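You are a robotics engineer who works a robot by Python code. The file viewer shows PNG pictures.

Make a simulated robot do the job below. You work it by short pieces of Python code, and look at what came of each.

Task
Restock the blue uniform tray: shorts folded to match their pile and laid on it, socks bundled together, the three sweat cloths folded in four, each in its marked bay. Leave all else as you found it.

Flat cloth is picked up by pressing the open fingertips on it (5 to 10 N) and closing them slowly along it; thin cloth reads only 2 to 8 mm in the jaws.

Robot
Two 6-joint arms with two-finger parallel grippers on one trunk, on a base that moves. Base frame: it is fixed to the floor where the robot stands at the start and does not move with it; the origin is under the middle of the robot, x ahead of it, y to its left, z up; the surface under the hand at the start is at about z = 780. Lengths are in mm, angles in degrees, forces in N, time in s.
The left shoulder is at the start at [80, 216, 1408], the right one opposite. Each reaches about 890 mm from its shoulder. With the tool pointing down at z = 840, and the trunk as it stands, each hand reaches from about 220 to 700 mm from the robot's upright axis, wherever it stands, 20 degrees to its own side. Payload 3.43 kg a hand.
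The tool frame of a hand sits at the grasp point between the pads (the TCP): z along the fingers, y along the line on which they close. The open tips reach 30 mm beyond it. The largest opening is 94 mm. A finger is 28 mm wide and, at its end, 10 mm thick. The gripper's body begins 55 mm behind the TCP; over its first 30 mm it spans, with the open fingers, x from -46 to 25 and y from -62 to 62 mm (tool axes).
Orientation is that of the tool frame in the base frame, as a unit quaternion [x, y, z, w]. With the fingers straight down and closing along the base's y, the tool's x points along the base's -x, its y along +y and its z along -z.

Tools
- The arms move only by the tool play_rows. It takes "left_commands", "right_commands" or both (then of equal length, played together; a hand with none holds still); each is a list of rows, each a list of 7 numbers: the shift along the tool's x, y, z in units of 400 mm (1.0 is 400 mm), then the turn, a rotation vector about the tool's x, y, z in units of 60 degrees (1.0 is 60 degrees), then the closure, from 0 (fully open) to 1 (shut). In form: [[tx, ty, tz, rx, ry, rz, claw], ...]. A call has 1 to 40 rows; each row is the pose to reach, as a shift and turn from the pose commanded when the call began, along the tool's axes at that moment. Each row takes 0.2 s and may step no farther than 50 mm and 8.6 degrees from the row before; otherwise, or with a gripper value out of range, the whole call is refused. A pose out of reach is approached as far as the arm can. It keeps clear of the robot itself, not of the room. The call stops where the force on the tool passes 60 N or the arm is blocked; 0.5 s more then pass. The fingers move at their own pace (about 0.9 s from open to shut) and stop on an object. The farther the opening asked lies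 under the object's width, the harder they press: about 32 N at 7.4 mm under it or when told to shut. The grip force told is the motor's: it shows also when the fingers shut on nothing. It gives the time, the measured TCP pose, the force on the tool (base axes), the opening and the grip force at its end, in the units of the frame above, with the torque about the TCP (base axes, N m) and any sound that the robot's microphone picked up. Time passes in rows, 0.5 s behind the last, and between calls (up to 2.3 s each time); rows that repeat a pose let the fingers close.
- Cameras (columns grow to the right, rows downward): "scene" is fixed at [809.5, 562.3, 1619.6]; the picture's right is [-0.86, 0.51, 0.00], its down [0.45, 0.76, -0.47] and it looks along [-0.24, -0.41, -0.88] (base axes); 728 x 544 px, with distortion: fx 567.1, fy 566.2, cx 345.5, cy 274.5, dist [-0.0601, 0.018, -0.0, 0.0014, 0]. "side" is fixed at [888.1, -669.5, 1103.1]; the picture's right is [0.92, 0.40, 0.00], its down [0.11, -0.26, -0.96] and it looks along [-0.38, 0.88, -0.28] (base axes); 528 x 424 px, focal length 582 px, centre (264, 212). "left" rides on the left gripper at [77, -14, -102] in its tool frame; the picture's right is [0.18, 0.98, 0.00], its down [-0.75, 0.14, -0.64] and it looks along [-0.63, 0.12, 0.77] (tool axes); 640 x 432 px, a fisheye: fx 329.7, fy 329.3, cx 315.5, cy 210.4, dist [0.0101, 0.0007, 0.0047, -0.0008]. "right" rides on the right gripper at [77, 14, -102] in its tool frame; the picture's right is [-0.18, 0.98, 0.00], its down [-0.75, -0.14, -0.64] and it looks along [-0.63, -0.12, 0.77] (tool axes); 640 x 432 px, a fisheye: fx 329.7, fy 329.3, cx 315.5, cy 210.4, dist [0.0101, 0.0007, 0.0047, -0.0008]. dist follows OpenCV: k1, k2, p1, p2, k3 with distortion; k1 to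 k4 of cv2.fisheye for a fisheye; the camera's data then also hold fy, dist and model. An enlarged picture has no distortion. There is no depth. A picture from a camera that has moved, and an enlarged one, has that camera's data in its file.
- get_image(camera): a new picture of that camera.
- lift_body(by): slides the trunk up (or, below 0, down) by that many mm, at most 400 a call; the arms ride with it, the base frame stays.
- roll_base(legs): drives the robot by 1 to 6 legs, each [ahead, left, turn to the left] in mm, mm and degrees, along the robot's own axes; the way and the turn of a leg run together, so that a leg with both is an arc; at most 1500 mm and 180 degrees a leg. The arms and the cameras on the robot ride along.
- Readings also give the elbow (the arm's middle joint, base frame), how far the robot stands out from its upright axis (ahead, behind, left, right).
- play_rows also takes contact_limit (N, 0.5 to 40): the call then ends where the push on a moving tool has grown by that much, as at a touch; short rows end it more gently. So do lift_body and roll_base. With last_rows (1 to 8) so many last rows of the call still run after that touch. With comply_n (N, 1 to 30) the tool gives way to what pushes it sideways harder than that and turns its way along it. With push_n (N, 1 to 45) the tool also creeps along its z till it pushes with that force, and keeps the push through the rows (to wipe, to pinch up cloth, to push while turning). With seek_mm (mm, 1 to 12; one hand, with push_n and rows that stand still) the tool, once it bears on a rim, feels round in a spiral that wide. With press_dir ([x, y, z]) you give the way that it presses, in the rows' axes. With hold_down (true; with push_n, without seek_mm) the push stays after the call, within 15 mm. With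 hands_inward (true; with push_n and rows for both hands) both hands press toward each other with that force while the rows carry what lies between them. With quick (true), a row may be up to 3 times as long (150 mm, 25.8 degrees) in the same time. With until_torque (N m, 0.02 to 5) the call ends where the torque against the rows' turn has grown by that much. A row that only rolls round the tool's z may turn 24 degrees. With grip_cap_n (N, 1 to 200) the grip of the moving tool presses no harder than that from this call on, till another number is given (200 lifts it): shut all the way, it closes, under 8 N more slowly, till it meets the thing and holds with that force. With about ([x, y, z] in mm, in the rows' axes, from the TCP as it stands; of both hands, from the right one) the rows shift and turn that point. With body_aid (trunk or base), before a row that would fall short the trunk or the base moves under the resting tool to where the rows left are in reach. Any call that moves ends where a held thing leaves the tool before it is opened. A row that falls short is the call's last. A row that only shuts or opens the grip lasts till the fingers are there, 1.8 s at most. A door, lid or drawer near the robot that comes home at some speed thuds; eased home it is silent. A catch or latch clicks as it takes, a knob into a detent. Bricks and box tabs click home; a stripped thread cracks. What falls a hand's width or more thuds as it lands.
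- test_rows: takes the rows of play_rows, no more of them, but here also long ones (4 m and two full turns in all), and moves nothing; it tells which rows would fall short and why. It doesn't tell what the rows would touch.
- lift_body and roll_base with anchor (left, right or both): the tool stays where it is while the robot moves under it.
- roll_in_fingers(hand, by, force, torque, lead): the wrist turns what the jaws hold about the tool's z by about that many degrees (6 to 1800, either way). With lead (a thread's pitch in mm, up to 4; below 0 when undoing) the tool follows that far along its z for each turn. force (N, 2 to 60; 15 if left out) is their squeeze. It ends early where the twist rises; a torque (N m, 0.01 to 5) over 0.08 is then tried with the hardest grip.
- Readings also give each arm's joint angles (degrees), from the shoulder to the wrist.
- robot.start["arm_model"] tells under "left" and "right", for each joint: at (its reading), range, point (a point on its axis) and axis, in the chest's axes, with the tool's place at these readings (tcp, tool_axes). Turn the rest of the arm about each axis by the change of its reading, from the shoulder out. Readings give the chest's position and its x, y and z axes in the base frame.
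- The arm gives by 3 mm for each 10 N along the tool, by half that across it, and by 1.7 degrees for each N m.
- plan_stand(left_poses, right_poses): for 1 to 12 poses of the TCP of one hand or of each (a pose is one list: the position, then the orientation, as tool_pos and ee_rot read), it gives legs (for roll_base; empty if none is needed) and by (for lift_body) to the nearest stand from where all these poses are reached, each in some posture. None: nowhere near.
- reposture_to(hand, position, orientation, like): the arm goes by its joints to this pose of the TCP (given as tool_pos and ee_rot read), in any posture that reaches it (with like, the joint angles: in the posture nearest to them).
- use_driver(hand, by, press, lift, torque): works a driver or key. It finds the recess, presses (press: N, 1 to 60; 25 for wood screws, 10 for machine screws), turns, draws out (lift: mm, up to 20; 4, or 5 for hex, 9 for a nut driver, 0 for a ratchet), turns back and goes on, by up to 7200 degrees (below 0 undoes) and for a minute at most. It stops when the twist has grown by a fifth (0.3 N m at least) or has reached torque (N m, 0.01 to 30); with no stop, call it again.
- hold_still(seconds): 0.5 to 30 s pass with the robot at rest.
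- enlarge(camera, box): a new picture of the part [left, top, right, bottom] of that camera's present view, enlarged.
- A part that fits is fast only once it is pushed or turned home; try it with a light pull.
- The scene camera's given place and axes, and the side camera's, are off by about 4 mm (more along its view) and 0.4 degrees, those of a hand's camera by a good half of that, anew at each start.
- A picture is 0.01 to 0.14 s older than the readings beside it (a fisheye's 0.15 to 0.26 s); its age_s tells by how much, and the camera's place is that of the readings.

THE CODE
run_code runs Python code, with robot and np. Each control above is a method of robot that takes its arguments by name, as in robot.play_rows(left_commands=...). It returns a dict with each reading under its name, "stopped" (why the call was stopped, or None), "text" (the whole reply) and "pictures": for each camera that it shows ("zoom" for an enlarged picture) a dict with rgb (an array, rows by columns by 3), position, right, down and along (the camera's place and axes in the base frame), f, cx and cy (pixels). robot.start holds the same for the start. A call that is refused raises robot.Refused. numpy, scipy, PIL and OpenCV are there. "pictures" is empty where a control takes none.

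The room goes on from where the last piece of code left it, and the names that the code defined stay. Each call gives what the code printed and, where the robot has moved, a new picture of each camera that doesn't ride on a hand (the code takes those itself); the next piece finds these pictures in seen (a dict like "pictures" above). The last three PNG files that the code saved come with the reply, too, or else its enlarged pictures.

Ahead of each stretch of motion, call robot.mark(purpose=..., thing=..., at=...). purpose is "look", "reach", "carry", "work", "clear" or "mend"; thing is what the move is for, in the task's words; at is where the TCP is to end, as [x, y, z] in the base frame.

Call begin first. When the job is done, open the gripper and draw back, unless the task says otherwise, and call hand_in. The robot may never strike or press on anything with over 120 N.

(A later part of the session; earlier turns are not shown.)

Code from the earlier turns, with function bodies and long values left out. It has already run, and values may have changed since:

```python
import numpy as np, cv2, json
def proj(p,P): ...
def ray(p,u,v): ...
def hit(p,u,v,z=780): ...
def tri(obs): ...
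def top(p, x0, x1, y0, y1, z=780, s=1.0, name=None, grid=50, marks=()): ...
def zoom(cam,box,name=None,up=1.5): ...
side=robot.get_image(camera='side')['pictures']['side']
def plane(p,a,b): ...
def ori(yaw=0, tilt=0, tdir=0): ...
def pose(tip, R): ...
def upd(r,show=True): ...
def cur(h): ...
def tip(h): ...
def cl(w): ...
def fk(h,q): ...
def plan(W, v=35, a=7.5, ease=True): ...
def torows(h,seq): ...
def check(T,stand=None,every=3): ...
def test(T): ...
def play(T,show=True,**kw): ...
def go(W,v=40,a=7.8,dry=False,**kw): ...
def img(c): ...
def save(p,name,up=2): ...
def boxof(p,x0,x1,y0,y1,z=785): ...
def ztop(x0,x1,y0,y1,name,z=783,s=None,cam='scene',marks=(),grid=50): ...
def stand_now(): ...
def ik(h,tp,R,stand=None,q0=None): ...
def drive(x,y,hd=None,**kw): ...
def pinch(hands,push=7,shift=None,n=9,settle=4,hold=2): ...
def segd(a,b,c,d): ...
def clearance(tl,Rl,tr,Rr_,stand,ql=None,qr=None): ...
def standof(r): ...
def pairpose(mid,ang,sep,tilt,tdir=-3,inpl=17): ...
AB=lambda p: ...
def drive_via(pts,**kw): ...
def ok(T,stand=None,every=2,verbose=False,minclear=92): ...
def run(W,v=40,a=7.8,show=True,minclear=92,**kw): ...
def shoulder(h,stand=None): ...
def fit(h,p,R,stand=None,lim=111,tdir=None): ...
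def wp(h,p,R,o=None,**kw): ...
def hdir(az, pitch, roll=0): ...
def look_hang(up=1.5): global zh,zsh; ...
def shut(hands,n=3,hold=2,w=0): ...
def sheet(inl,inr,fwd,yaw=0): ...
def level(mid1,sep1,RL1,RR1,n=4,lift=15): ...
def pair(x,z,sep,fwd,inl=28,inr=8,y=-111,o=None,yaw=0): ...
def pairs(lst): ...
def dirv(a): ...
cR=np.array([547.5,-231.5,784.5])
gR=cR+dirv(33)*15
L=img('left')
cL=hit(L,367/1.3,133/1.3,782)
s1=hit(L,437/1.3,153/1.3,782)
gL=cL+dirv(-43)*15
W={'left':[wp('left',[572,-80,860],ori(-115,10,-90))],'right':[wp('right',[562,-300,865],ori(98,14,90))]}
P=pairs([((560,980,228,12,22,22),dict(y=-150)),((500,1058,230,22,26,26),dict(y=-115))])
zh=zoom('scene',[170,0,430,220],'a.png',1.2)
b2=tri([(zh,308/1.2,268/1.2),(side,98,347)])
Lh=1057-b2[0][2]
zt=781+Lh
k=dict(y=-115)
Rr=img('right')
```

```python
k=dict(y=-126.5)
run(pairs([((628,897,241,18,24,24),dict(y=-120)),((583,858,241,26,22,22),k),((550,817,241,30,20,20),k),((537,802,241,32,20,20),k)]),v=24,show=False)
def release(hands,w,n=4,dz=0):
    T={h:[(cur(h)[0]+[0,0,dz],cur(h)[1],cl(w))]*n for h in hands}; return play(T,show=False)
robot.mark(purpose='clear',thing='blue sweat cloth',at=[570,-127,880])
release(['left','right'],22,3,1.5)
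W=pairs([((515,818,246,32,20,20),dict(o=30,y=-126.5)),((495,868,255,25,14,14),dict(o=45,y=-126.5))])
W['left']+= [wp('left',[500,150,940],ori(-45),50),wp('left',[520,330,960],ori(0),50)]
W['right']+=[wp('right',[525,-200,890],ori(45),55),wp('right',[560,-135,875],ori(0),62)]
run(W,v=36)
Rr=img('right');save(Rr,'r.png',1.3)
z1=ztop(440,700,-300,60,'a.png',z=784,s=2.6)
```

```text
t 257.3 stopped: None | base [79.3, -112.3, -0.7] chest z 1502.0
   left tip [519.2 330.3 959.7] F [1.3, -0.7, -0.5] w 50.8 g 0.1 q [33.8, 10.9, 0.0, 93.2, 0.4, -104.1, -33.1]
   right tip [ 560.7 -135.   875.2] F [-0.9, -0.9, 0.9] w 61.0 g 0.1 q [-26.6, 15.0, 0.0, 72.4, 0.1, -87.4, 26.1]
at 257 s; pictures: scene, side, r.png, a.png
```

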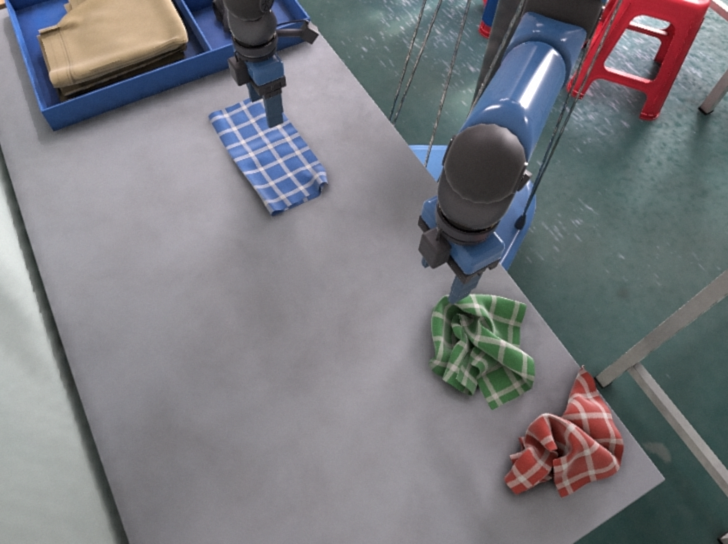

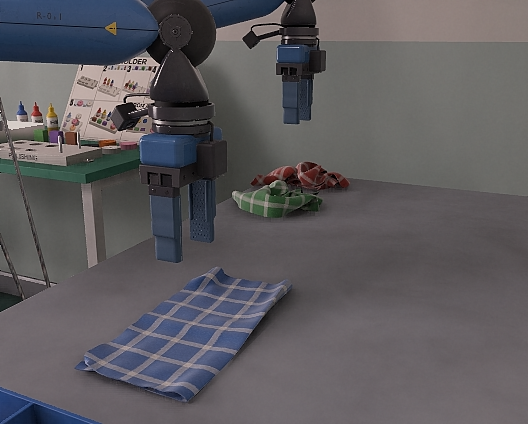

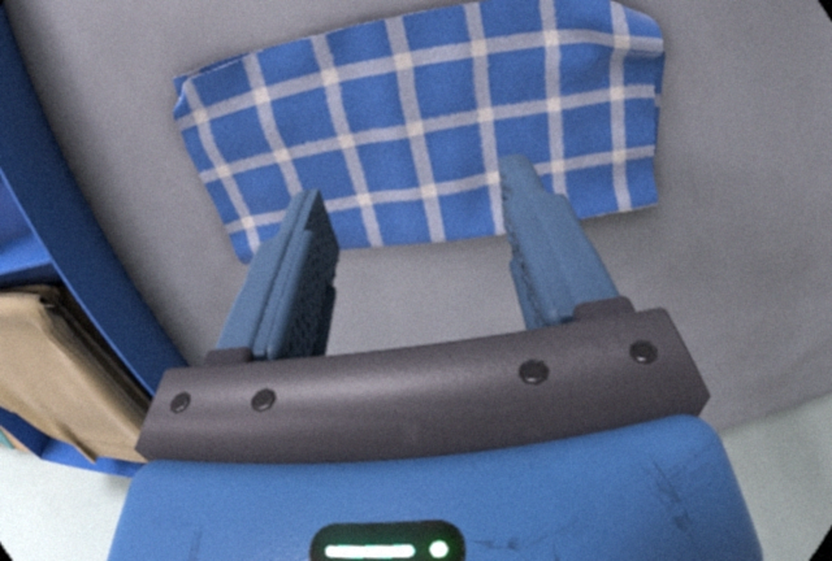

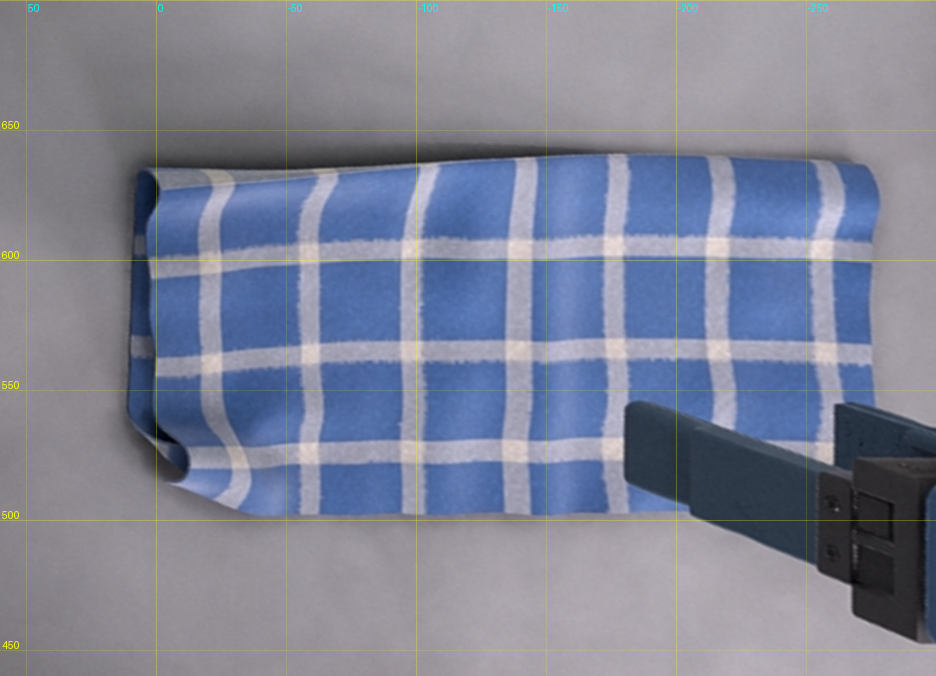

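```python
print([hit(Rr,u/1.3,v/1.3,786) for u,v in[(405,62),(415,130),(429,190)]])
robot.mark(purpose='reach',thing='blue sweat cloth (middle)',at=[568,-131,813])
run({'right':[([568,-131,820],ori(0),62),([568,-131,785.5],ori(0),62)]},v=26,show=False)
r=pinch(['right'],8,None,n=10,settle=3,hold=3)
z1=zoom('right',[200,0,440,260],'a.png',1.1)
```

```text
[array([ 527.9, -131.1,  786. ]), array([ 566.2, -133.1,  786. ]), array([ 604.6, -131.9,  786. ])]
t 264.5 stopped: None | base [79.3, -112.3, -0.7] chest z 1502.1
   left tip [518.4 330.4 959.8] F [1.0, 0.9, 1.0] w 50.8 g 0.0 q [33.7, 10.9, 0.0, 93.2, 0.4, -104.1, -33.2]
   right tip [ 568.8 -130.1  782. ] F [-0.4, -1.1, 8.4] w 11.2 g 32.0 q [-26.7, 25.0, 0.0, 39.0, 0.1, -64.1, 26.0]
at 264 s; pictures: scene, side, a.png
```

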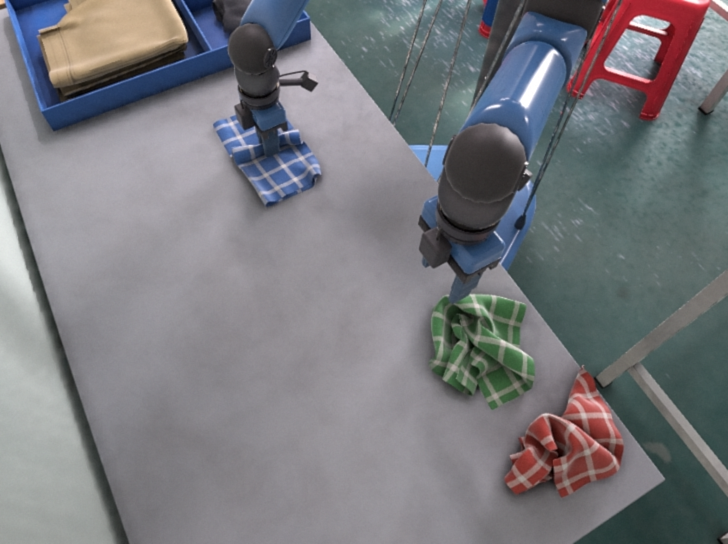

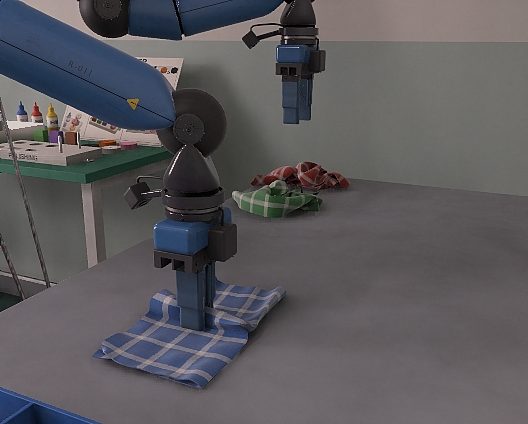

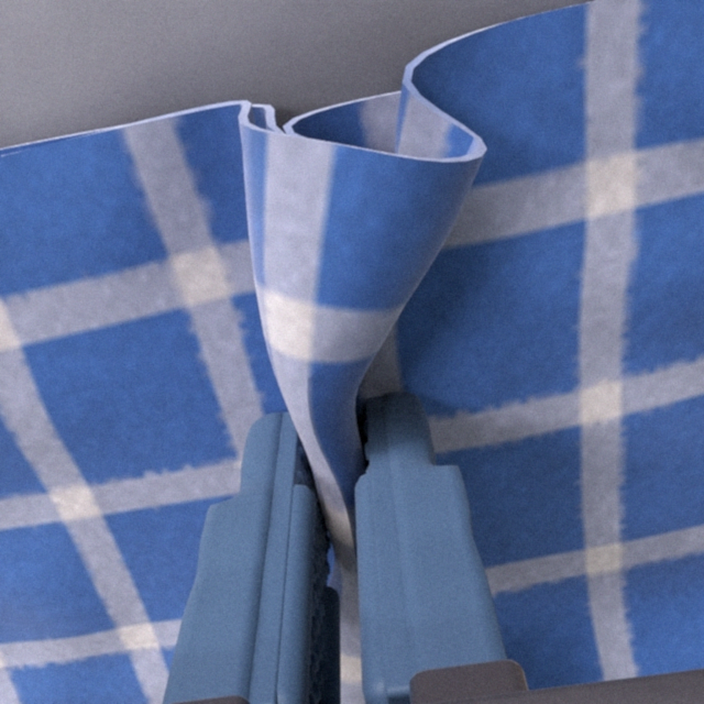

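```python
z1=ztop(470,670,-290,30,'a.png',z=784,s=3.4)
z2=zoom('right',[260,20,380,120],'b.png',1.3)
z3s=zoom('side',[85,265,295,395],'c.png',2.2)
```

```text
at 264 s; pictures: a.png, b.png, c.png
```

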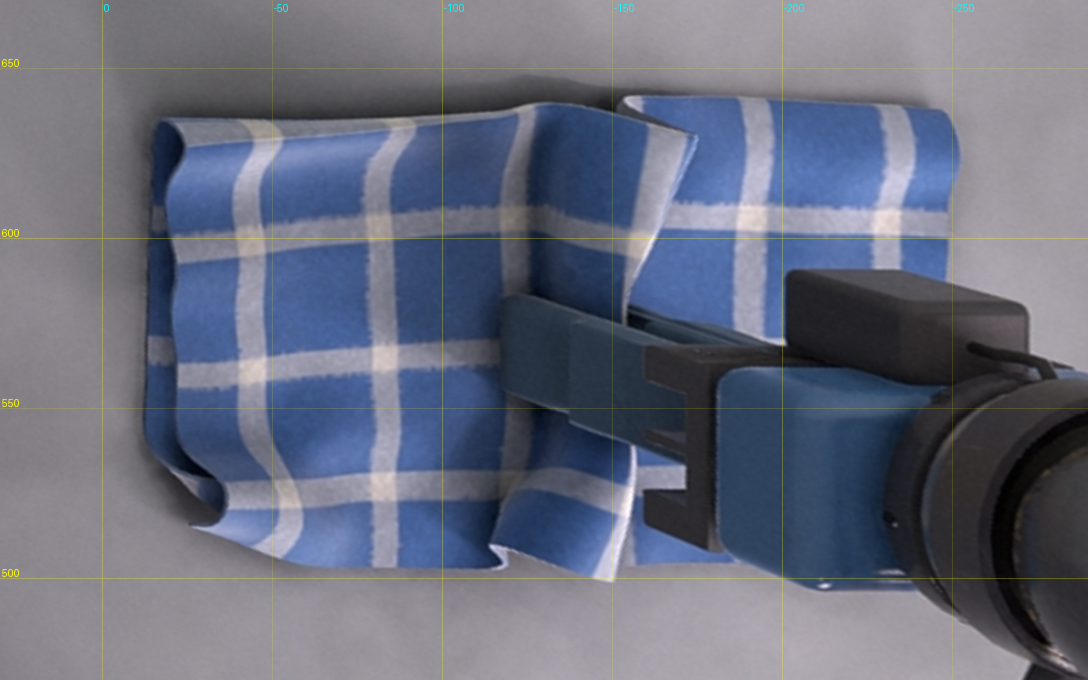

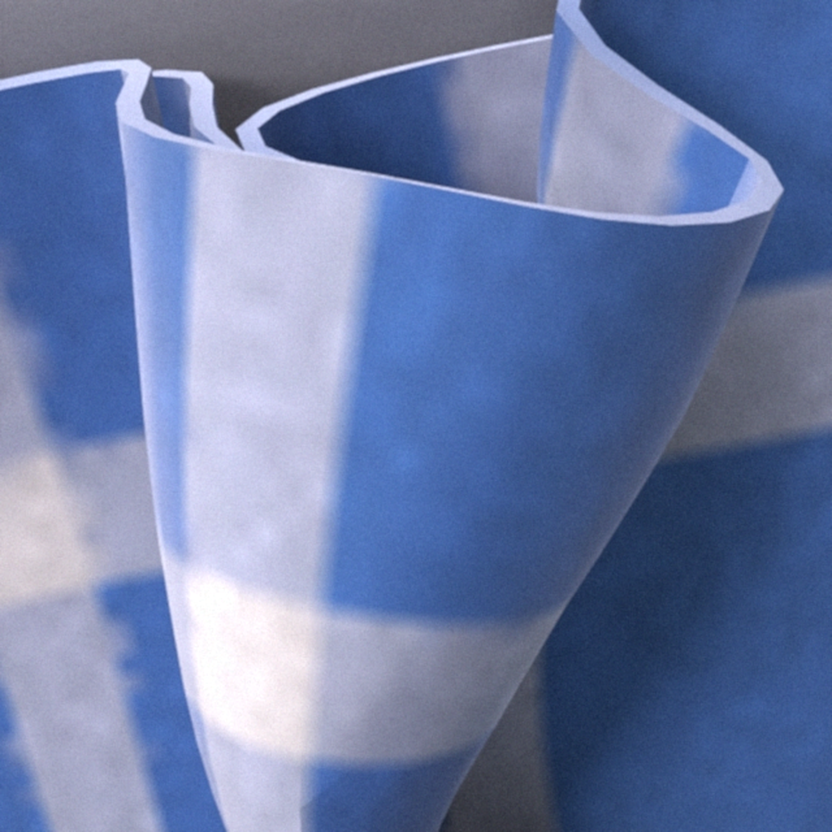

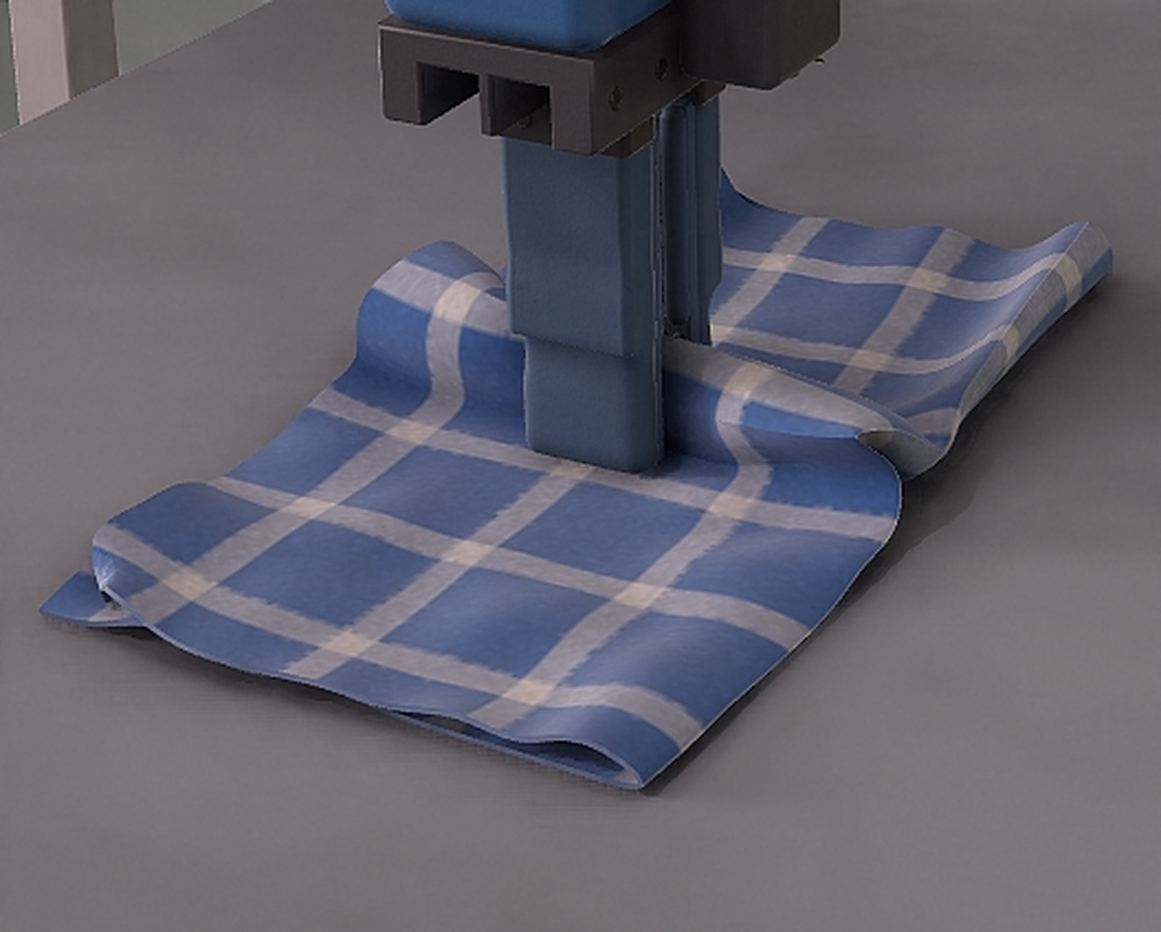

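```python
robot.mark(purpose='carry',thing='blue sweat cloth',at=[446,-650,830])
run({'right':[([568,-131,835],None,None)]},v=12)
z2=zoom('right',[200,0,440,260],'b.png',1.0)
z3s=zoom('side',[85,240,295,395],'c.png',1.8)
```

```text
t 266.1 stopped: None | base [79.3, -112.3, -0.7] chest z 1502.0
   left tip [519.6 330.6 959.9] F [3.0, 2.3, -0.9] w 50.8 g 0.0 q [33.7, 11.0, 0.0, 93.2, 0.4, -104.2, -33.2]
   right tip [ 566.6 -132.3  830.8] F [0.9, 0.0, -0.4] w 11.0 g 31.7 q [-26.6, 18.6, 0.0, 58.9, 0.0, -77.9, 26.0]
at 266 s; pictures: scene, side, b.png, c.png
```

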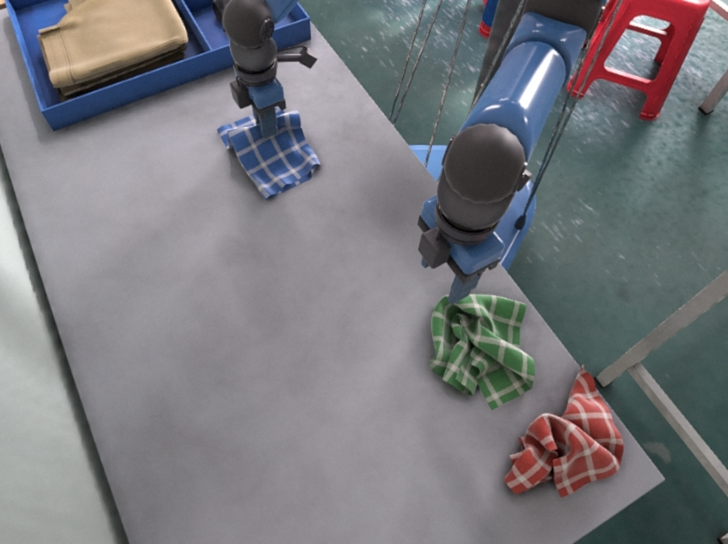

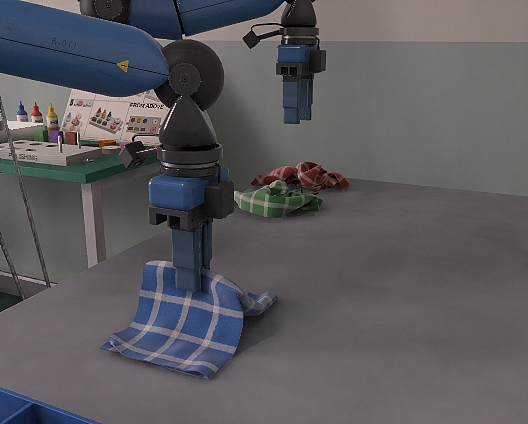

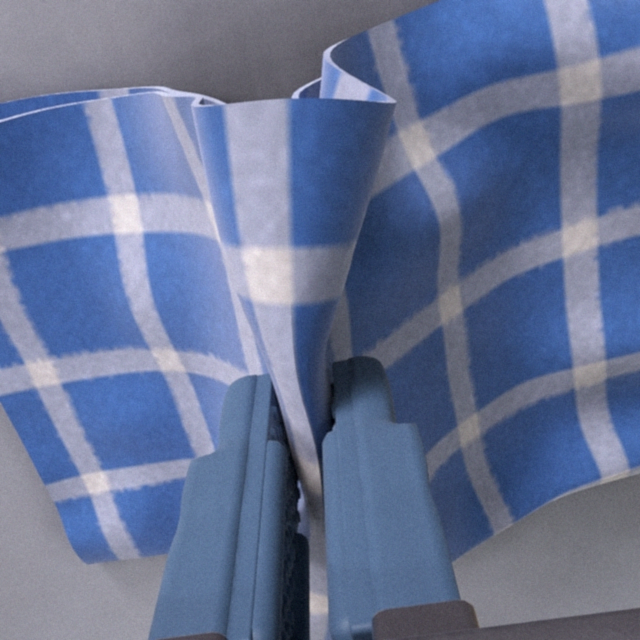

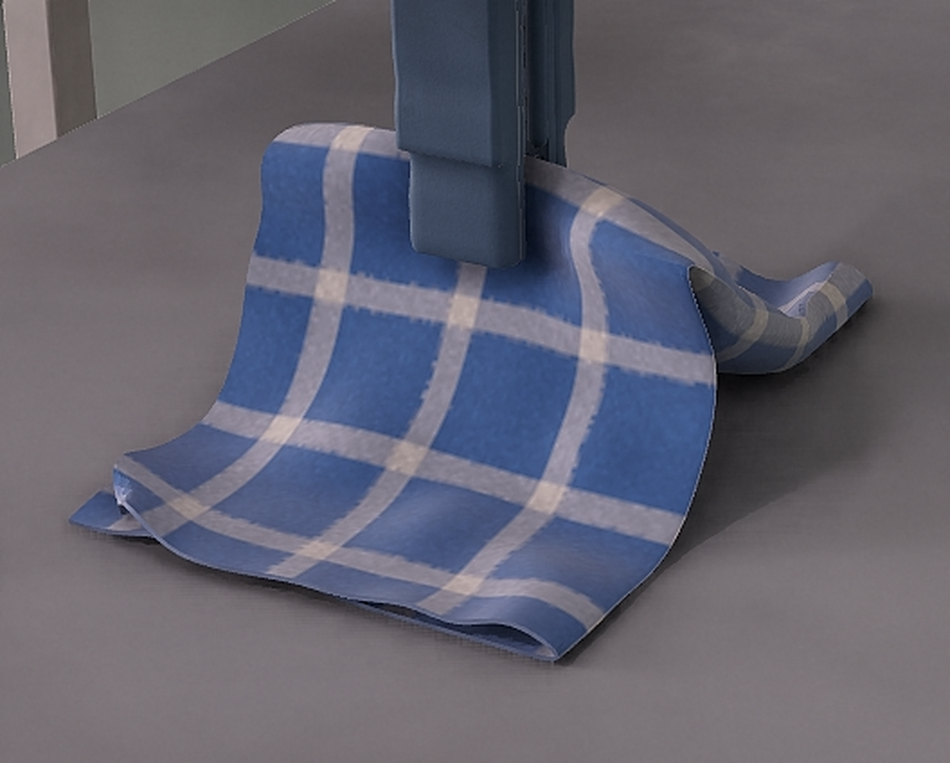

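```python
run({'right':[([562,-135,885],None,None),wp('right',[535,-185,965],ori(0))]},v=20)
z2=zoom('right',[200,0,440,260],'b.png',1.0)
z3s=zoom('side',[40,120,260,360],'c.png',1.8)
```

```text
t 268.5 stopped: None | base [79.3, -112.3, -0.7] chest z 1502.0
   left tip [519.6 330.5 959.9] F [3.0, 2.0, -0.9] w 50.8 g 0.0 q [33.7, 11.0, 0.0, 93.2, 0.4, -104.2, -33.2]
   right tip [ 534.8 -185.5  965.1] F [-0.4, 0.6, 0.0] w 11.0 g 32.0 q [-21.7, 7.9, 0.0, 98.2, 0.0, -106.2, 21.1]
at 270 s; pictures: scene, side, b.png, c.png
```

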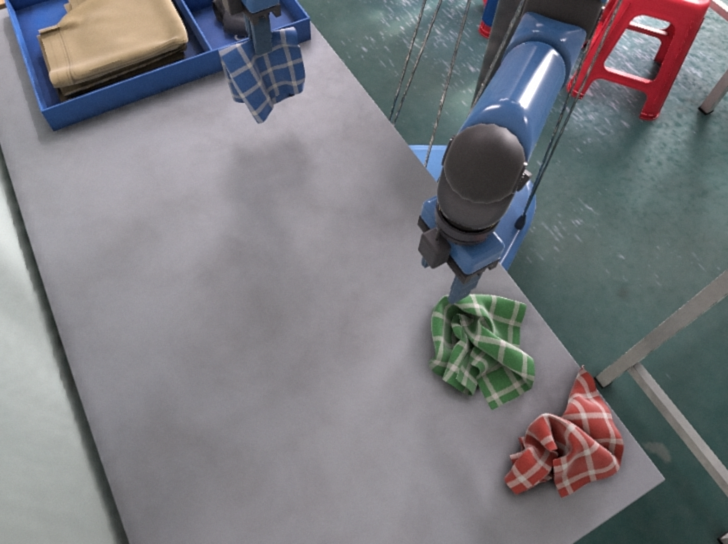

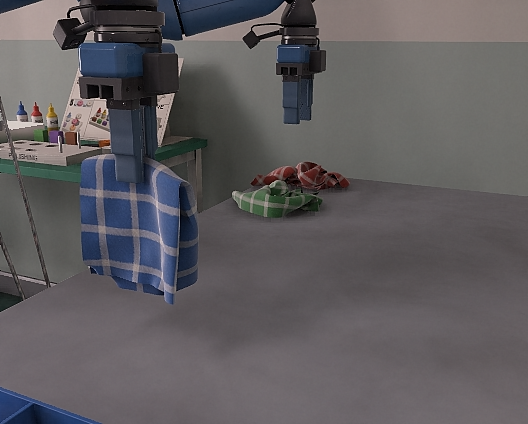

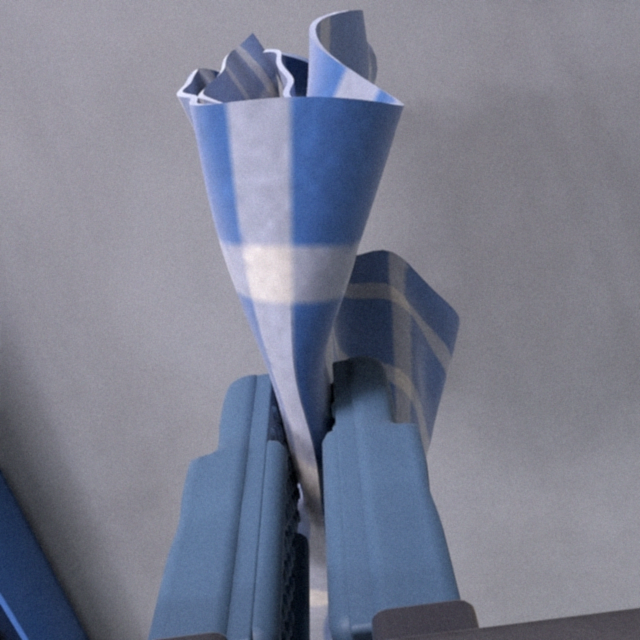

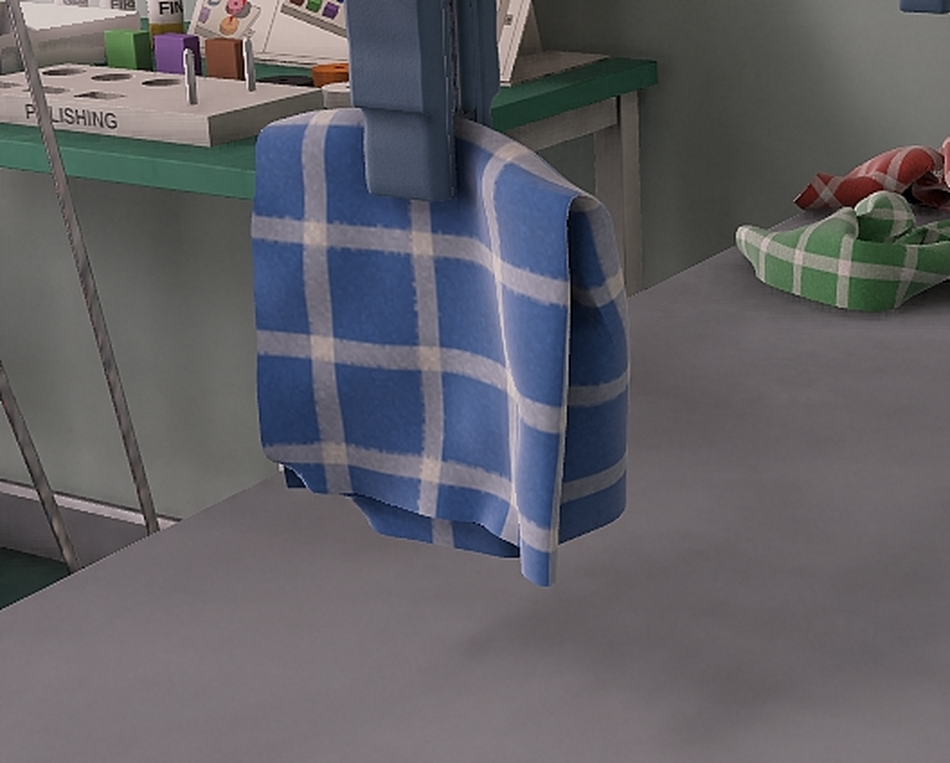

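```python
s=stand_now()
for cz in (1502,1440,1400):
    st_=(s[0],s[1],s[2],cz); print(cz)
    for p,R in[([450,-560,955],ori(-3,14,-3)),([448,-620,915],ori(-3,10,-3)),([446,-680,860],ori(-3,8,87)),([443,-731,802],ori(-3,20,87)),([443,-731,802],ori(-3,10,87))]:
        print('  ',p,*ik('right',p,R,st_)[:2])
```

```text
1502
   [450, -560, 955] [ 43.6  -4.5   0.  109.3   9.2 -94.1 -39.7] 2.720476244905483e-11
   [448, -620, 915] [ 48.8   3.5   0.   93.8   7.2 -90.4 -45.9] 4.8398688262082575e-11
   [446, -680, 860] [ 52.8  21.7   0.   59.3   5.1 -87.2 -50.9] 9.524495716296217e-13
   [443, -731, 802] [ 59.2  42.9   0.   12.5  11.2 -68.4 -61.8] 42.47450641970183
   [443, -731, 802] [ 56.9  42.    0.   12.5   6.5 -61.4 -57.9] 15.949320853600078
1440
   [450, -560, 955] [  43.6   -2.2    0.   118.2    9.5 -105.3  -37.9] 3.3184626483518804e-09
   [448, -620, 915] [  48.7    4.6    0.   103.7    7.4 -101.3  -44.5] 7.726664489571316e-12
   [446, -680, 860] [ 52.8  19.7   0.   73.6   5.2 -99.4 -49.8] 5.967085744216977e-08
   [443, -731, 802] [ 59.3  47.2   0.   12.5  11.  -75.9 -61.1] 9.220860425850748
   [443, -731, 802] [ 57.   32.8   0.   41.3   5.8 -82.4 -55.8] 2.5281610776672473e-12
1400
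   [450, -560, 955] [  43.6    0.5    0.   123.2    9.9 -112.7  -36.5] 0.0001472974312747799
   [448, -620, 915] [  48.7    6.2    0.   109.1    7.6 -108.3  -43.5] 1.2075539420446253e-11
   [446, -680, 860] [  52.8   19.7    0.    80.7    5.3 -106.6  -49.2] 1.0563493788930084e-08
   [443, -731, 802] [ 59.3  39.8   0.   34.3  10.7 -91.  -58.3] 1.2240416684678696e-08
   [443, -731, 802] [ 57.   29.5   0.   54.5   5.8 -92.2 -54.8] 2.0445664820307476e-09
at 270 s; pictures: none, as the robot has not moved
```

```python
run({'right':[wp('right',[490,-370,975],ori(-2,8,-3)),wp('right',[452,-545,962],ori(-3,15,-3))]},v=32,show=False)
upd(robot.lift_body(by=-82,anchor='right'))
Rr=img('right');save(Rr,'r0.png',1.1)
W={'right':[wp('right',[450,-585,945],ori(-3,14,-3)),wp('right',[448,-630,912],ori(-3,12,-3)),wp('right',[446,-685,858],ori(-3,9,50)),wp('right',[444,-722,815],ori(-3,16,80)),wp('right',[443,-731,802],ori(-3,18,87))]}
run(W,v=20)
Rr=img('right');save(Rr,'r.png',1.3)
```

```text
t 274.9 stopped: None | base [79.3, -112.3, -0.7] chest z 1419.3
   left tip [519.6 330.7 878. ] F [1.2, 0.7, 2.2] w 50.8 g 0.0 q [33.8, 11.0, 0.0, 93.3, 0.4, -104.3, -33.2]
   right tip [ 453.  -544.5  961.4] F [-1.5, -0.6, 0.7] w 11.0 g 31.7 q [41.9, -2.6, 0.0, 123.7, 10.3, -108.8, -35.3]
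t 278.3 stopped: None | base [79.3, -112.3, -0.7] chest z 1419.7
   left tip [519.7 330.9 877.8] F [2.4, 0.1, 2.2] w 50.8 g 0.0 q [33.8, 11.0, 0.0, 93.2, 0.4, -104.2, -33.2]
   right tip [ 442.9 -730.9  801.3] F [-1.5, -0.5, 0.4] w 11.0 g 31.1 q [58.9, 40.1, 0.0, 30.3, 9.7, -85.5, -58.4]
at 278 s; pictures: scene, side, r0.png, r.png
```

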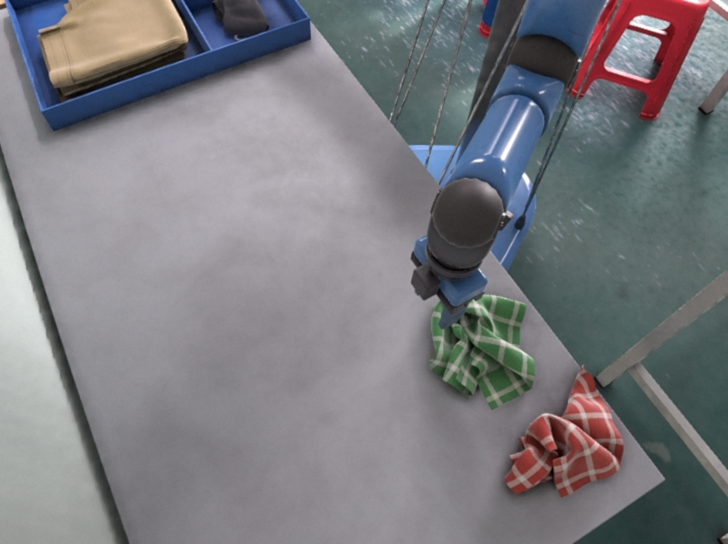

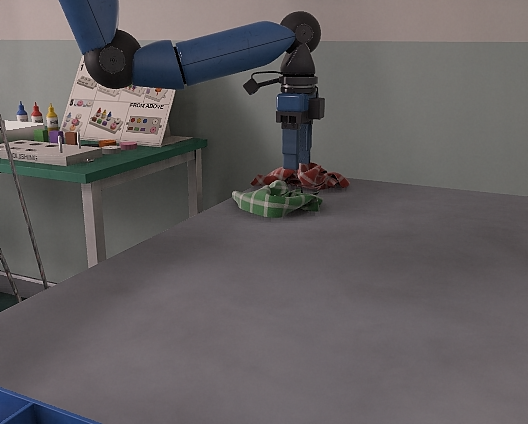

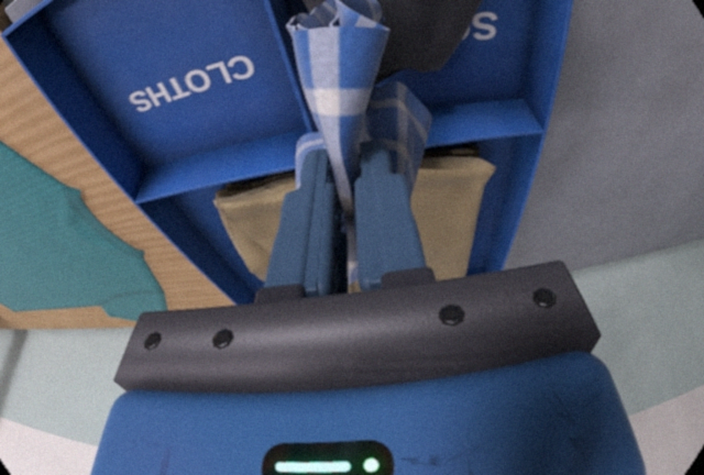

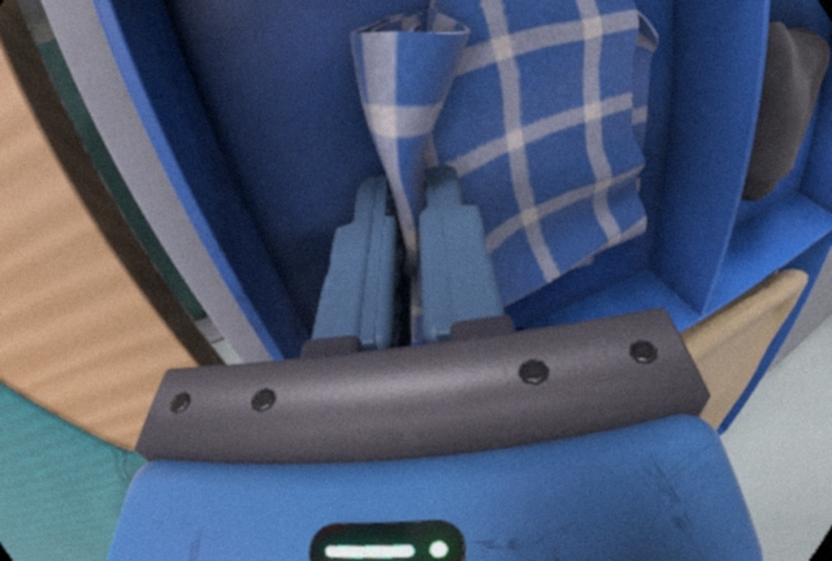

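```python
robot.mark(purpose='clear',thing='blue sweat cloth',at=[490,-650,960])
release(['right'],24,3,1)
run({'right':[([443,-744,824],None,26),wp('right',[450,-746,860],ori(-3,10,87),34),wp('right',[490,-680,925],ori(0,8,0),50)]},v=26)
Rr=img('right');save(Rr,'r.png',1.0)
top(Rr,330,600,-830,-540,z=790,s=2.6,name='a.png')
L=img('left');save(L,'l.png',1.6)
```

```text
t 281.2 stopped: None | base [79.3, -112.3, -0.7] chest z 1419.7
   left tip [519.7 330.6 878. ] F [1.8, -0.3, 1.6] w 50.8 g 0.1 q [33.8, 11.0, 0.0, 93.2, 0.4, -104.2, -33.2]
   right tip [ 490.2 -679.9  925.1] F [-1.4, -0.1, 0.0] w 49.6 g 0.1 q [48.8, 18.0, 0.0, 91.7, 5.8, -104.4, -47.8]
at 281 s; pictures: scene, side, r.png, a.png, l.png
```

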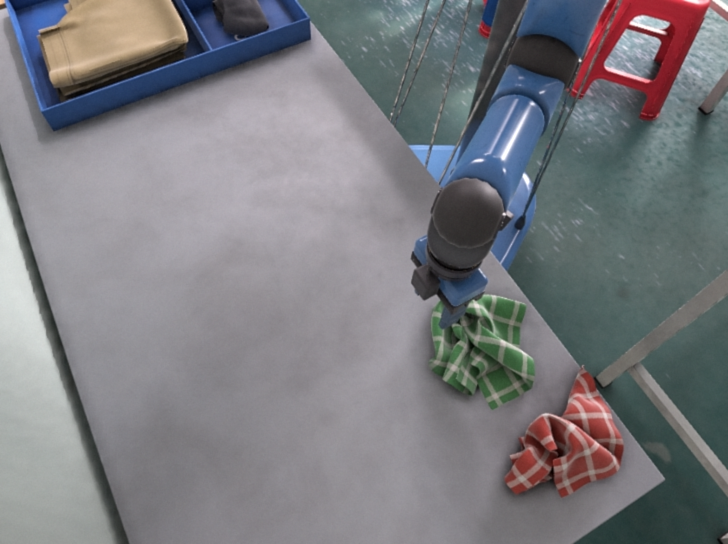

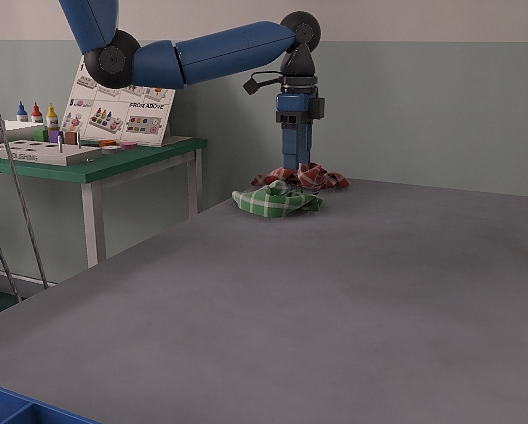

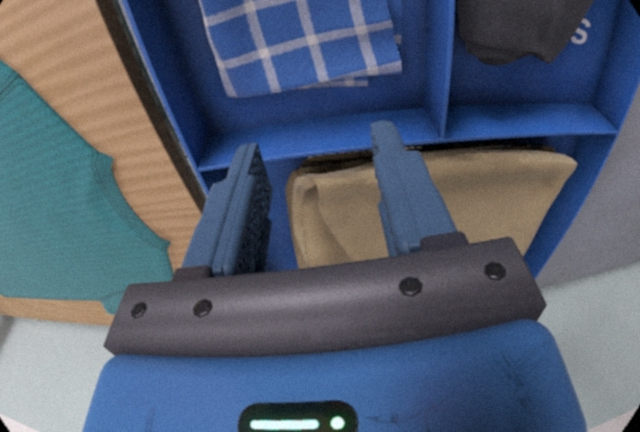

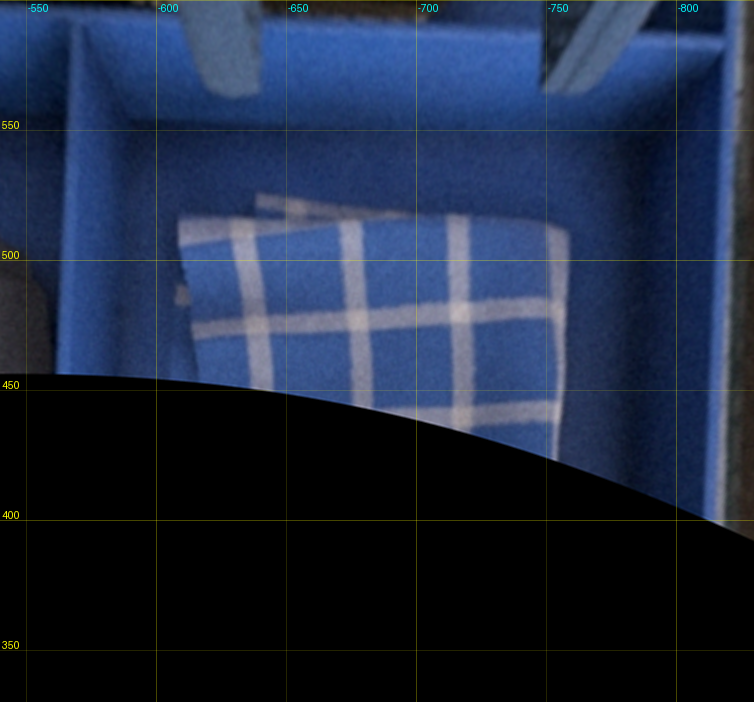

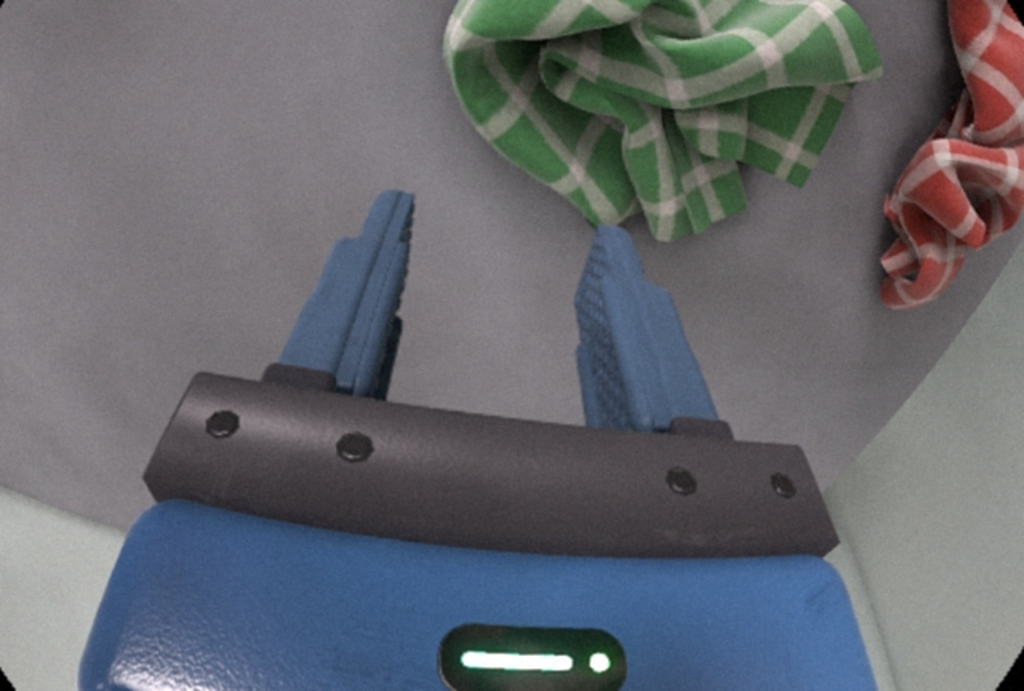

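```python
z1=zoom('right',[190,0,430,130],'a.png',1.6)
zg=ztop(360,580,280,520,'b.png',z=790,s=4)
z2=zoom('left',[270,0,570,170],'c.png',1.7)
```

```text
at 281 s; pictures: a.png, b.png, c.png
```

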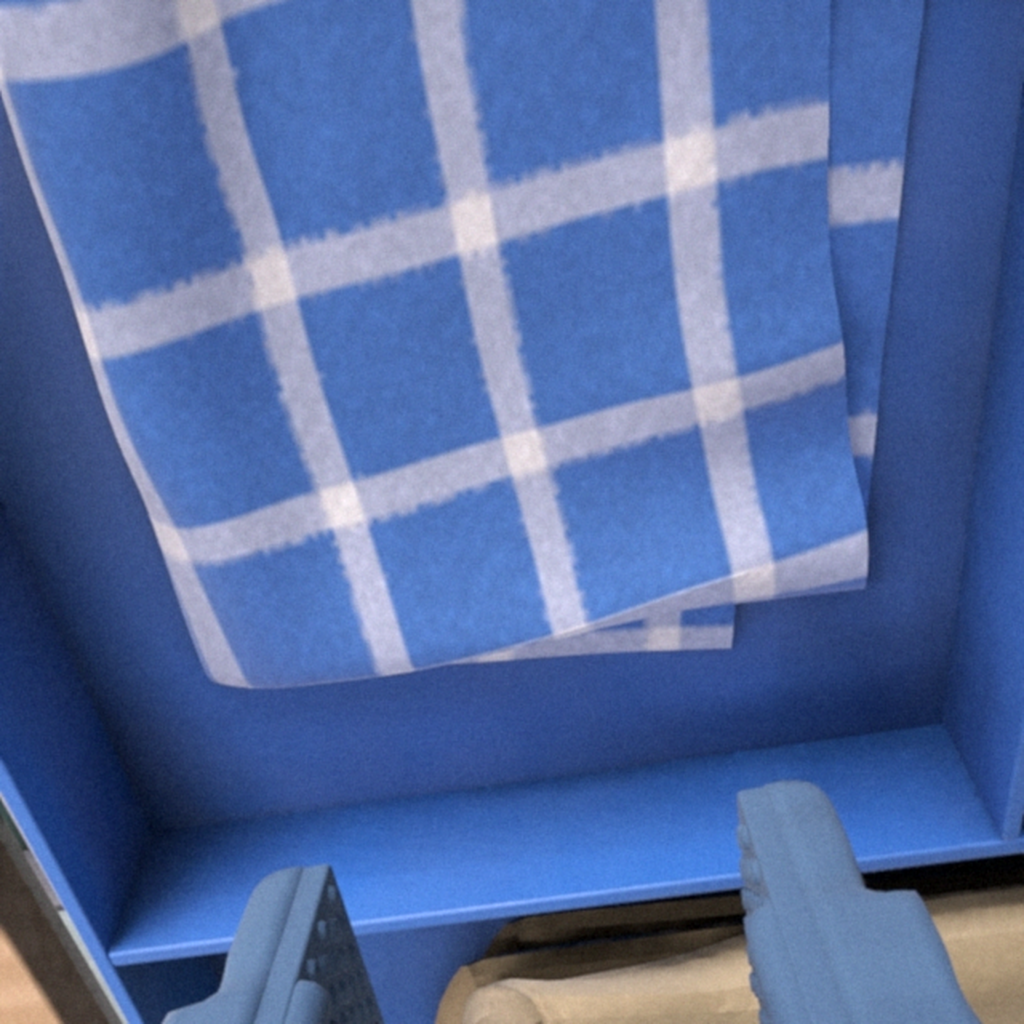

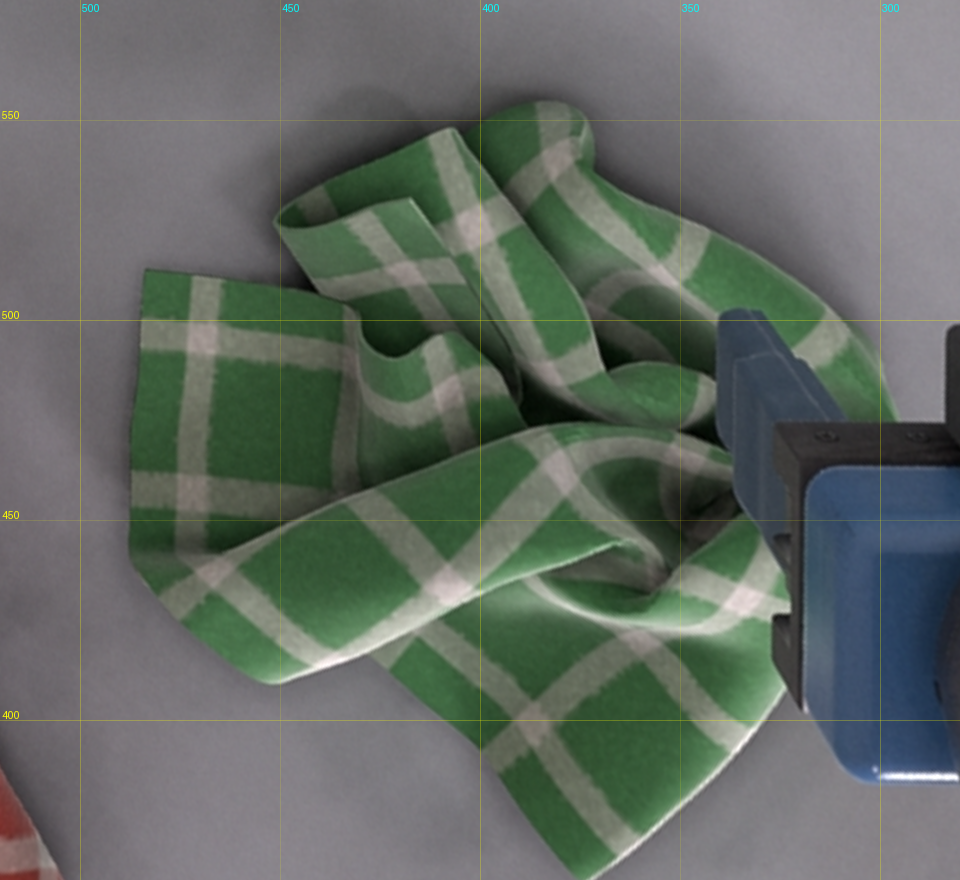

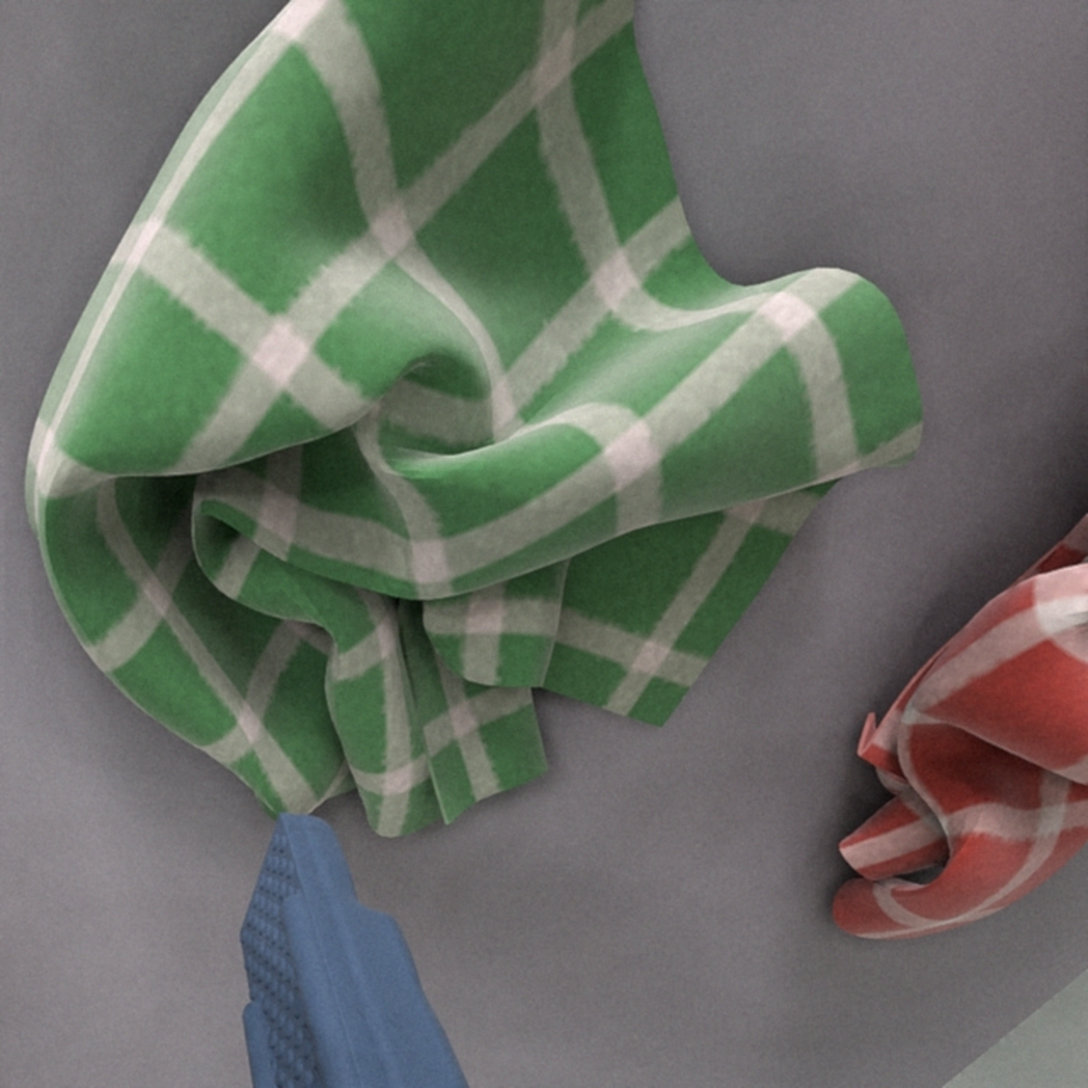

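```python
u,v=proj(zg,np.array([512.5,483.7,790.])); C1,e=tri([(zg,float(u),float(v)),(z2,666/1.7,726/1.7)]); print(C1,e)
g=np.array([511,483,784.5])+dirv(222)*10
robot.mark(purpose='reach',thing='green sweat cloth (corner)',at=list(g+[0,0,28]))
run({'left':[([512,430,872],ori(-30),40),(g+[0,0,50],ori(-48),36),(g+[0,0,26],ori(-48),36)],
     'right':[wp('right',[475,-680,930],ori(35),55),wp('right',[462,-678,932],ori(60),60),wp('right',[455,-675,932],ori(75),62)]})
L=img('left');save(L,'l.png',1.3)
Rr=img('right');top(Rr,330,570,-800,-560,z=790,s=3.4,name='a.png')
```

```text
[507.6 483.6 779.9] [1.538980301403021, 1.5389803014029375]
t 283.9 stopped: None | base [79.3, -112.3, -0.7] chest z 1419.7
   left tip [502.8 476.4 810.2] F [0.9, 0.3, 1.0] w 37.6 g 0.1 q [48.6, 25.8, 0.0, 59.3, -0.2, -85.0, -95.8]
   right tip [ 454.6 -674.7  932. ] F [-1.0, -0.2, 0.4] w 61.6 g 0.1 q [49.2, 16.1, 0.0, 96.0, 0.5, -110.0, -125.0]
at 284 s; pictures: scene, side, l.png, a.png
```

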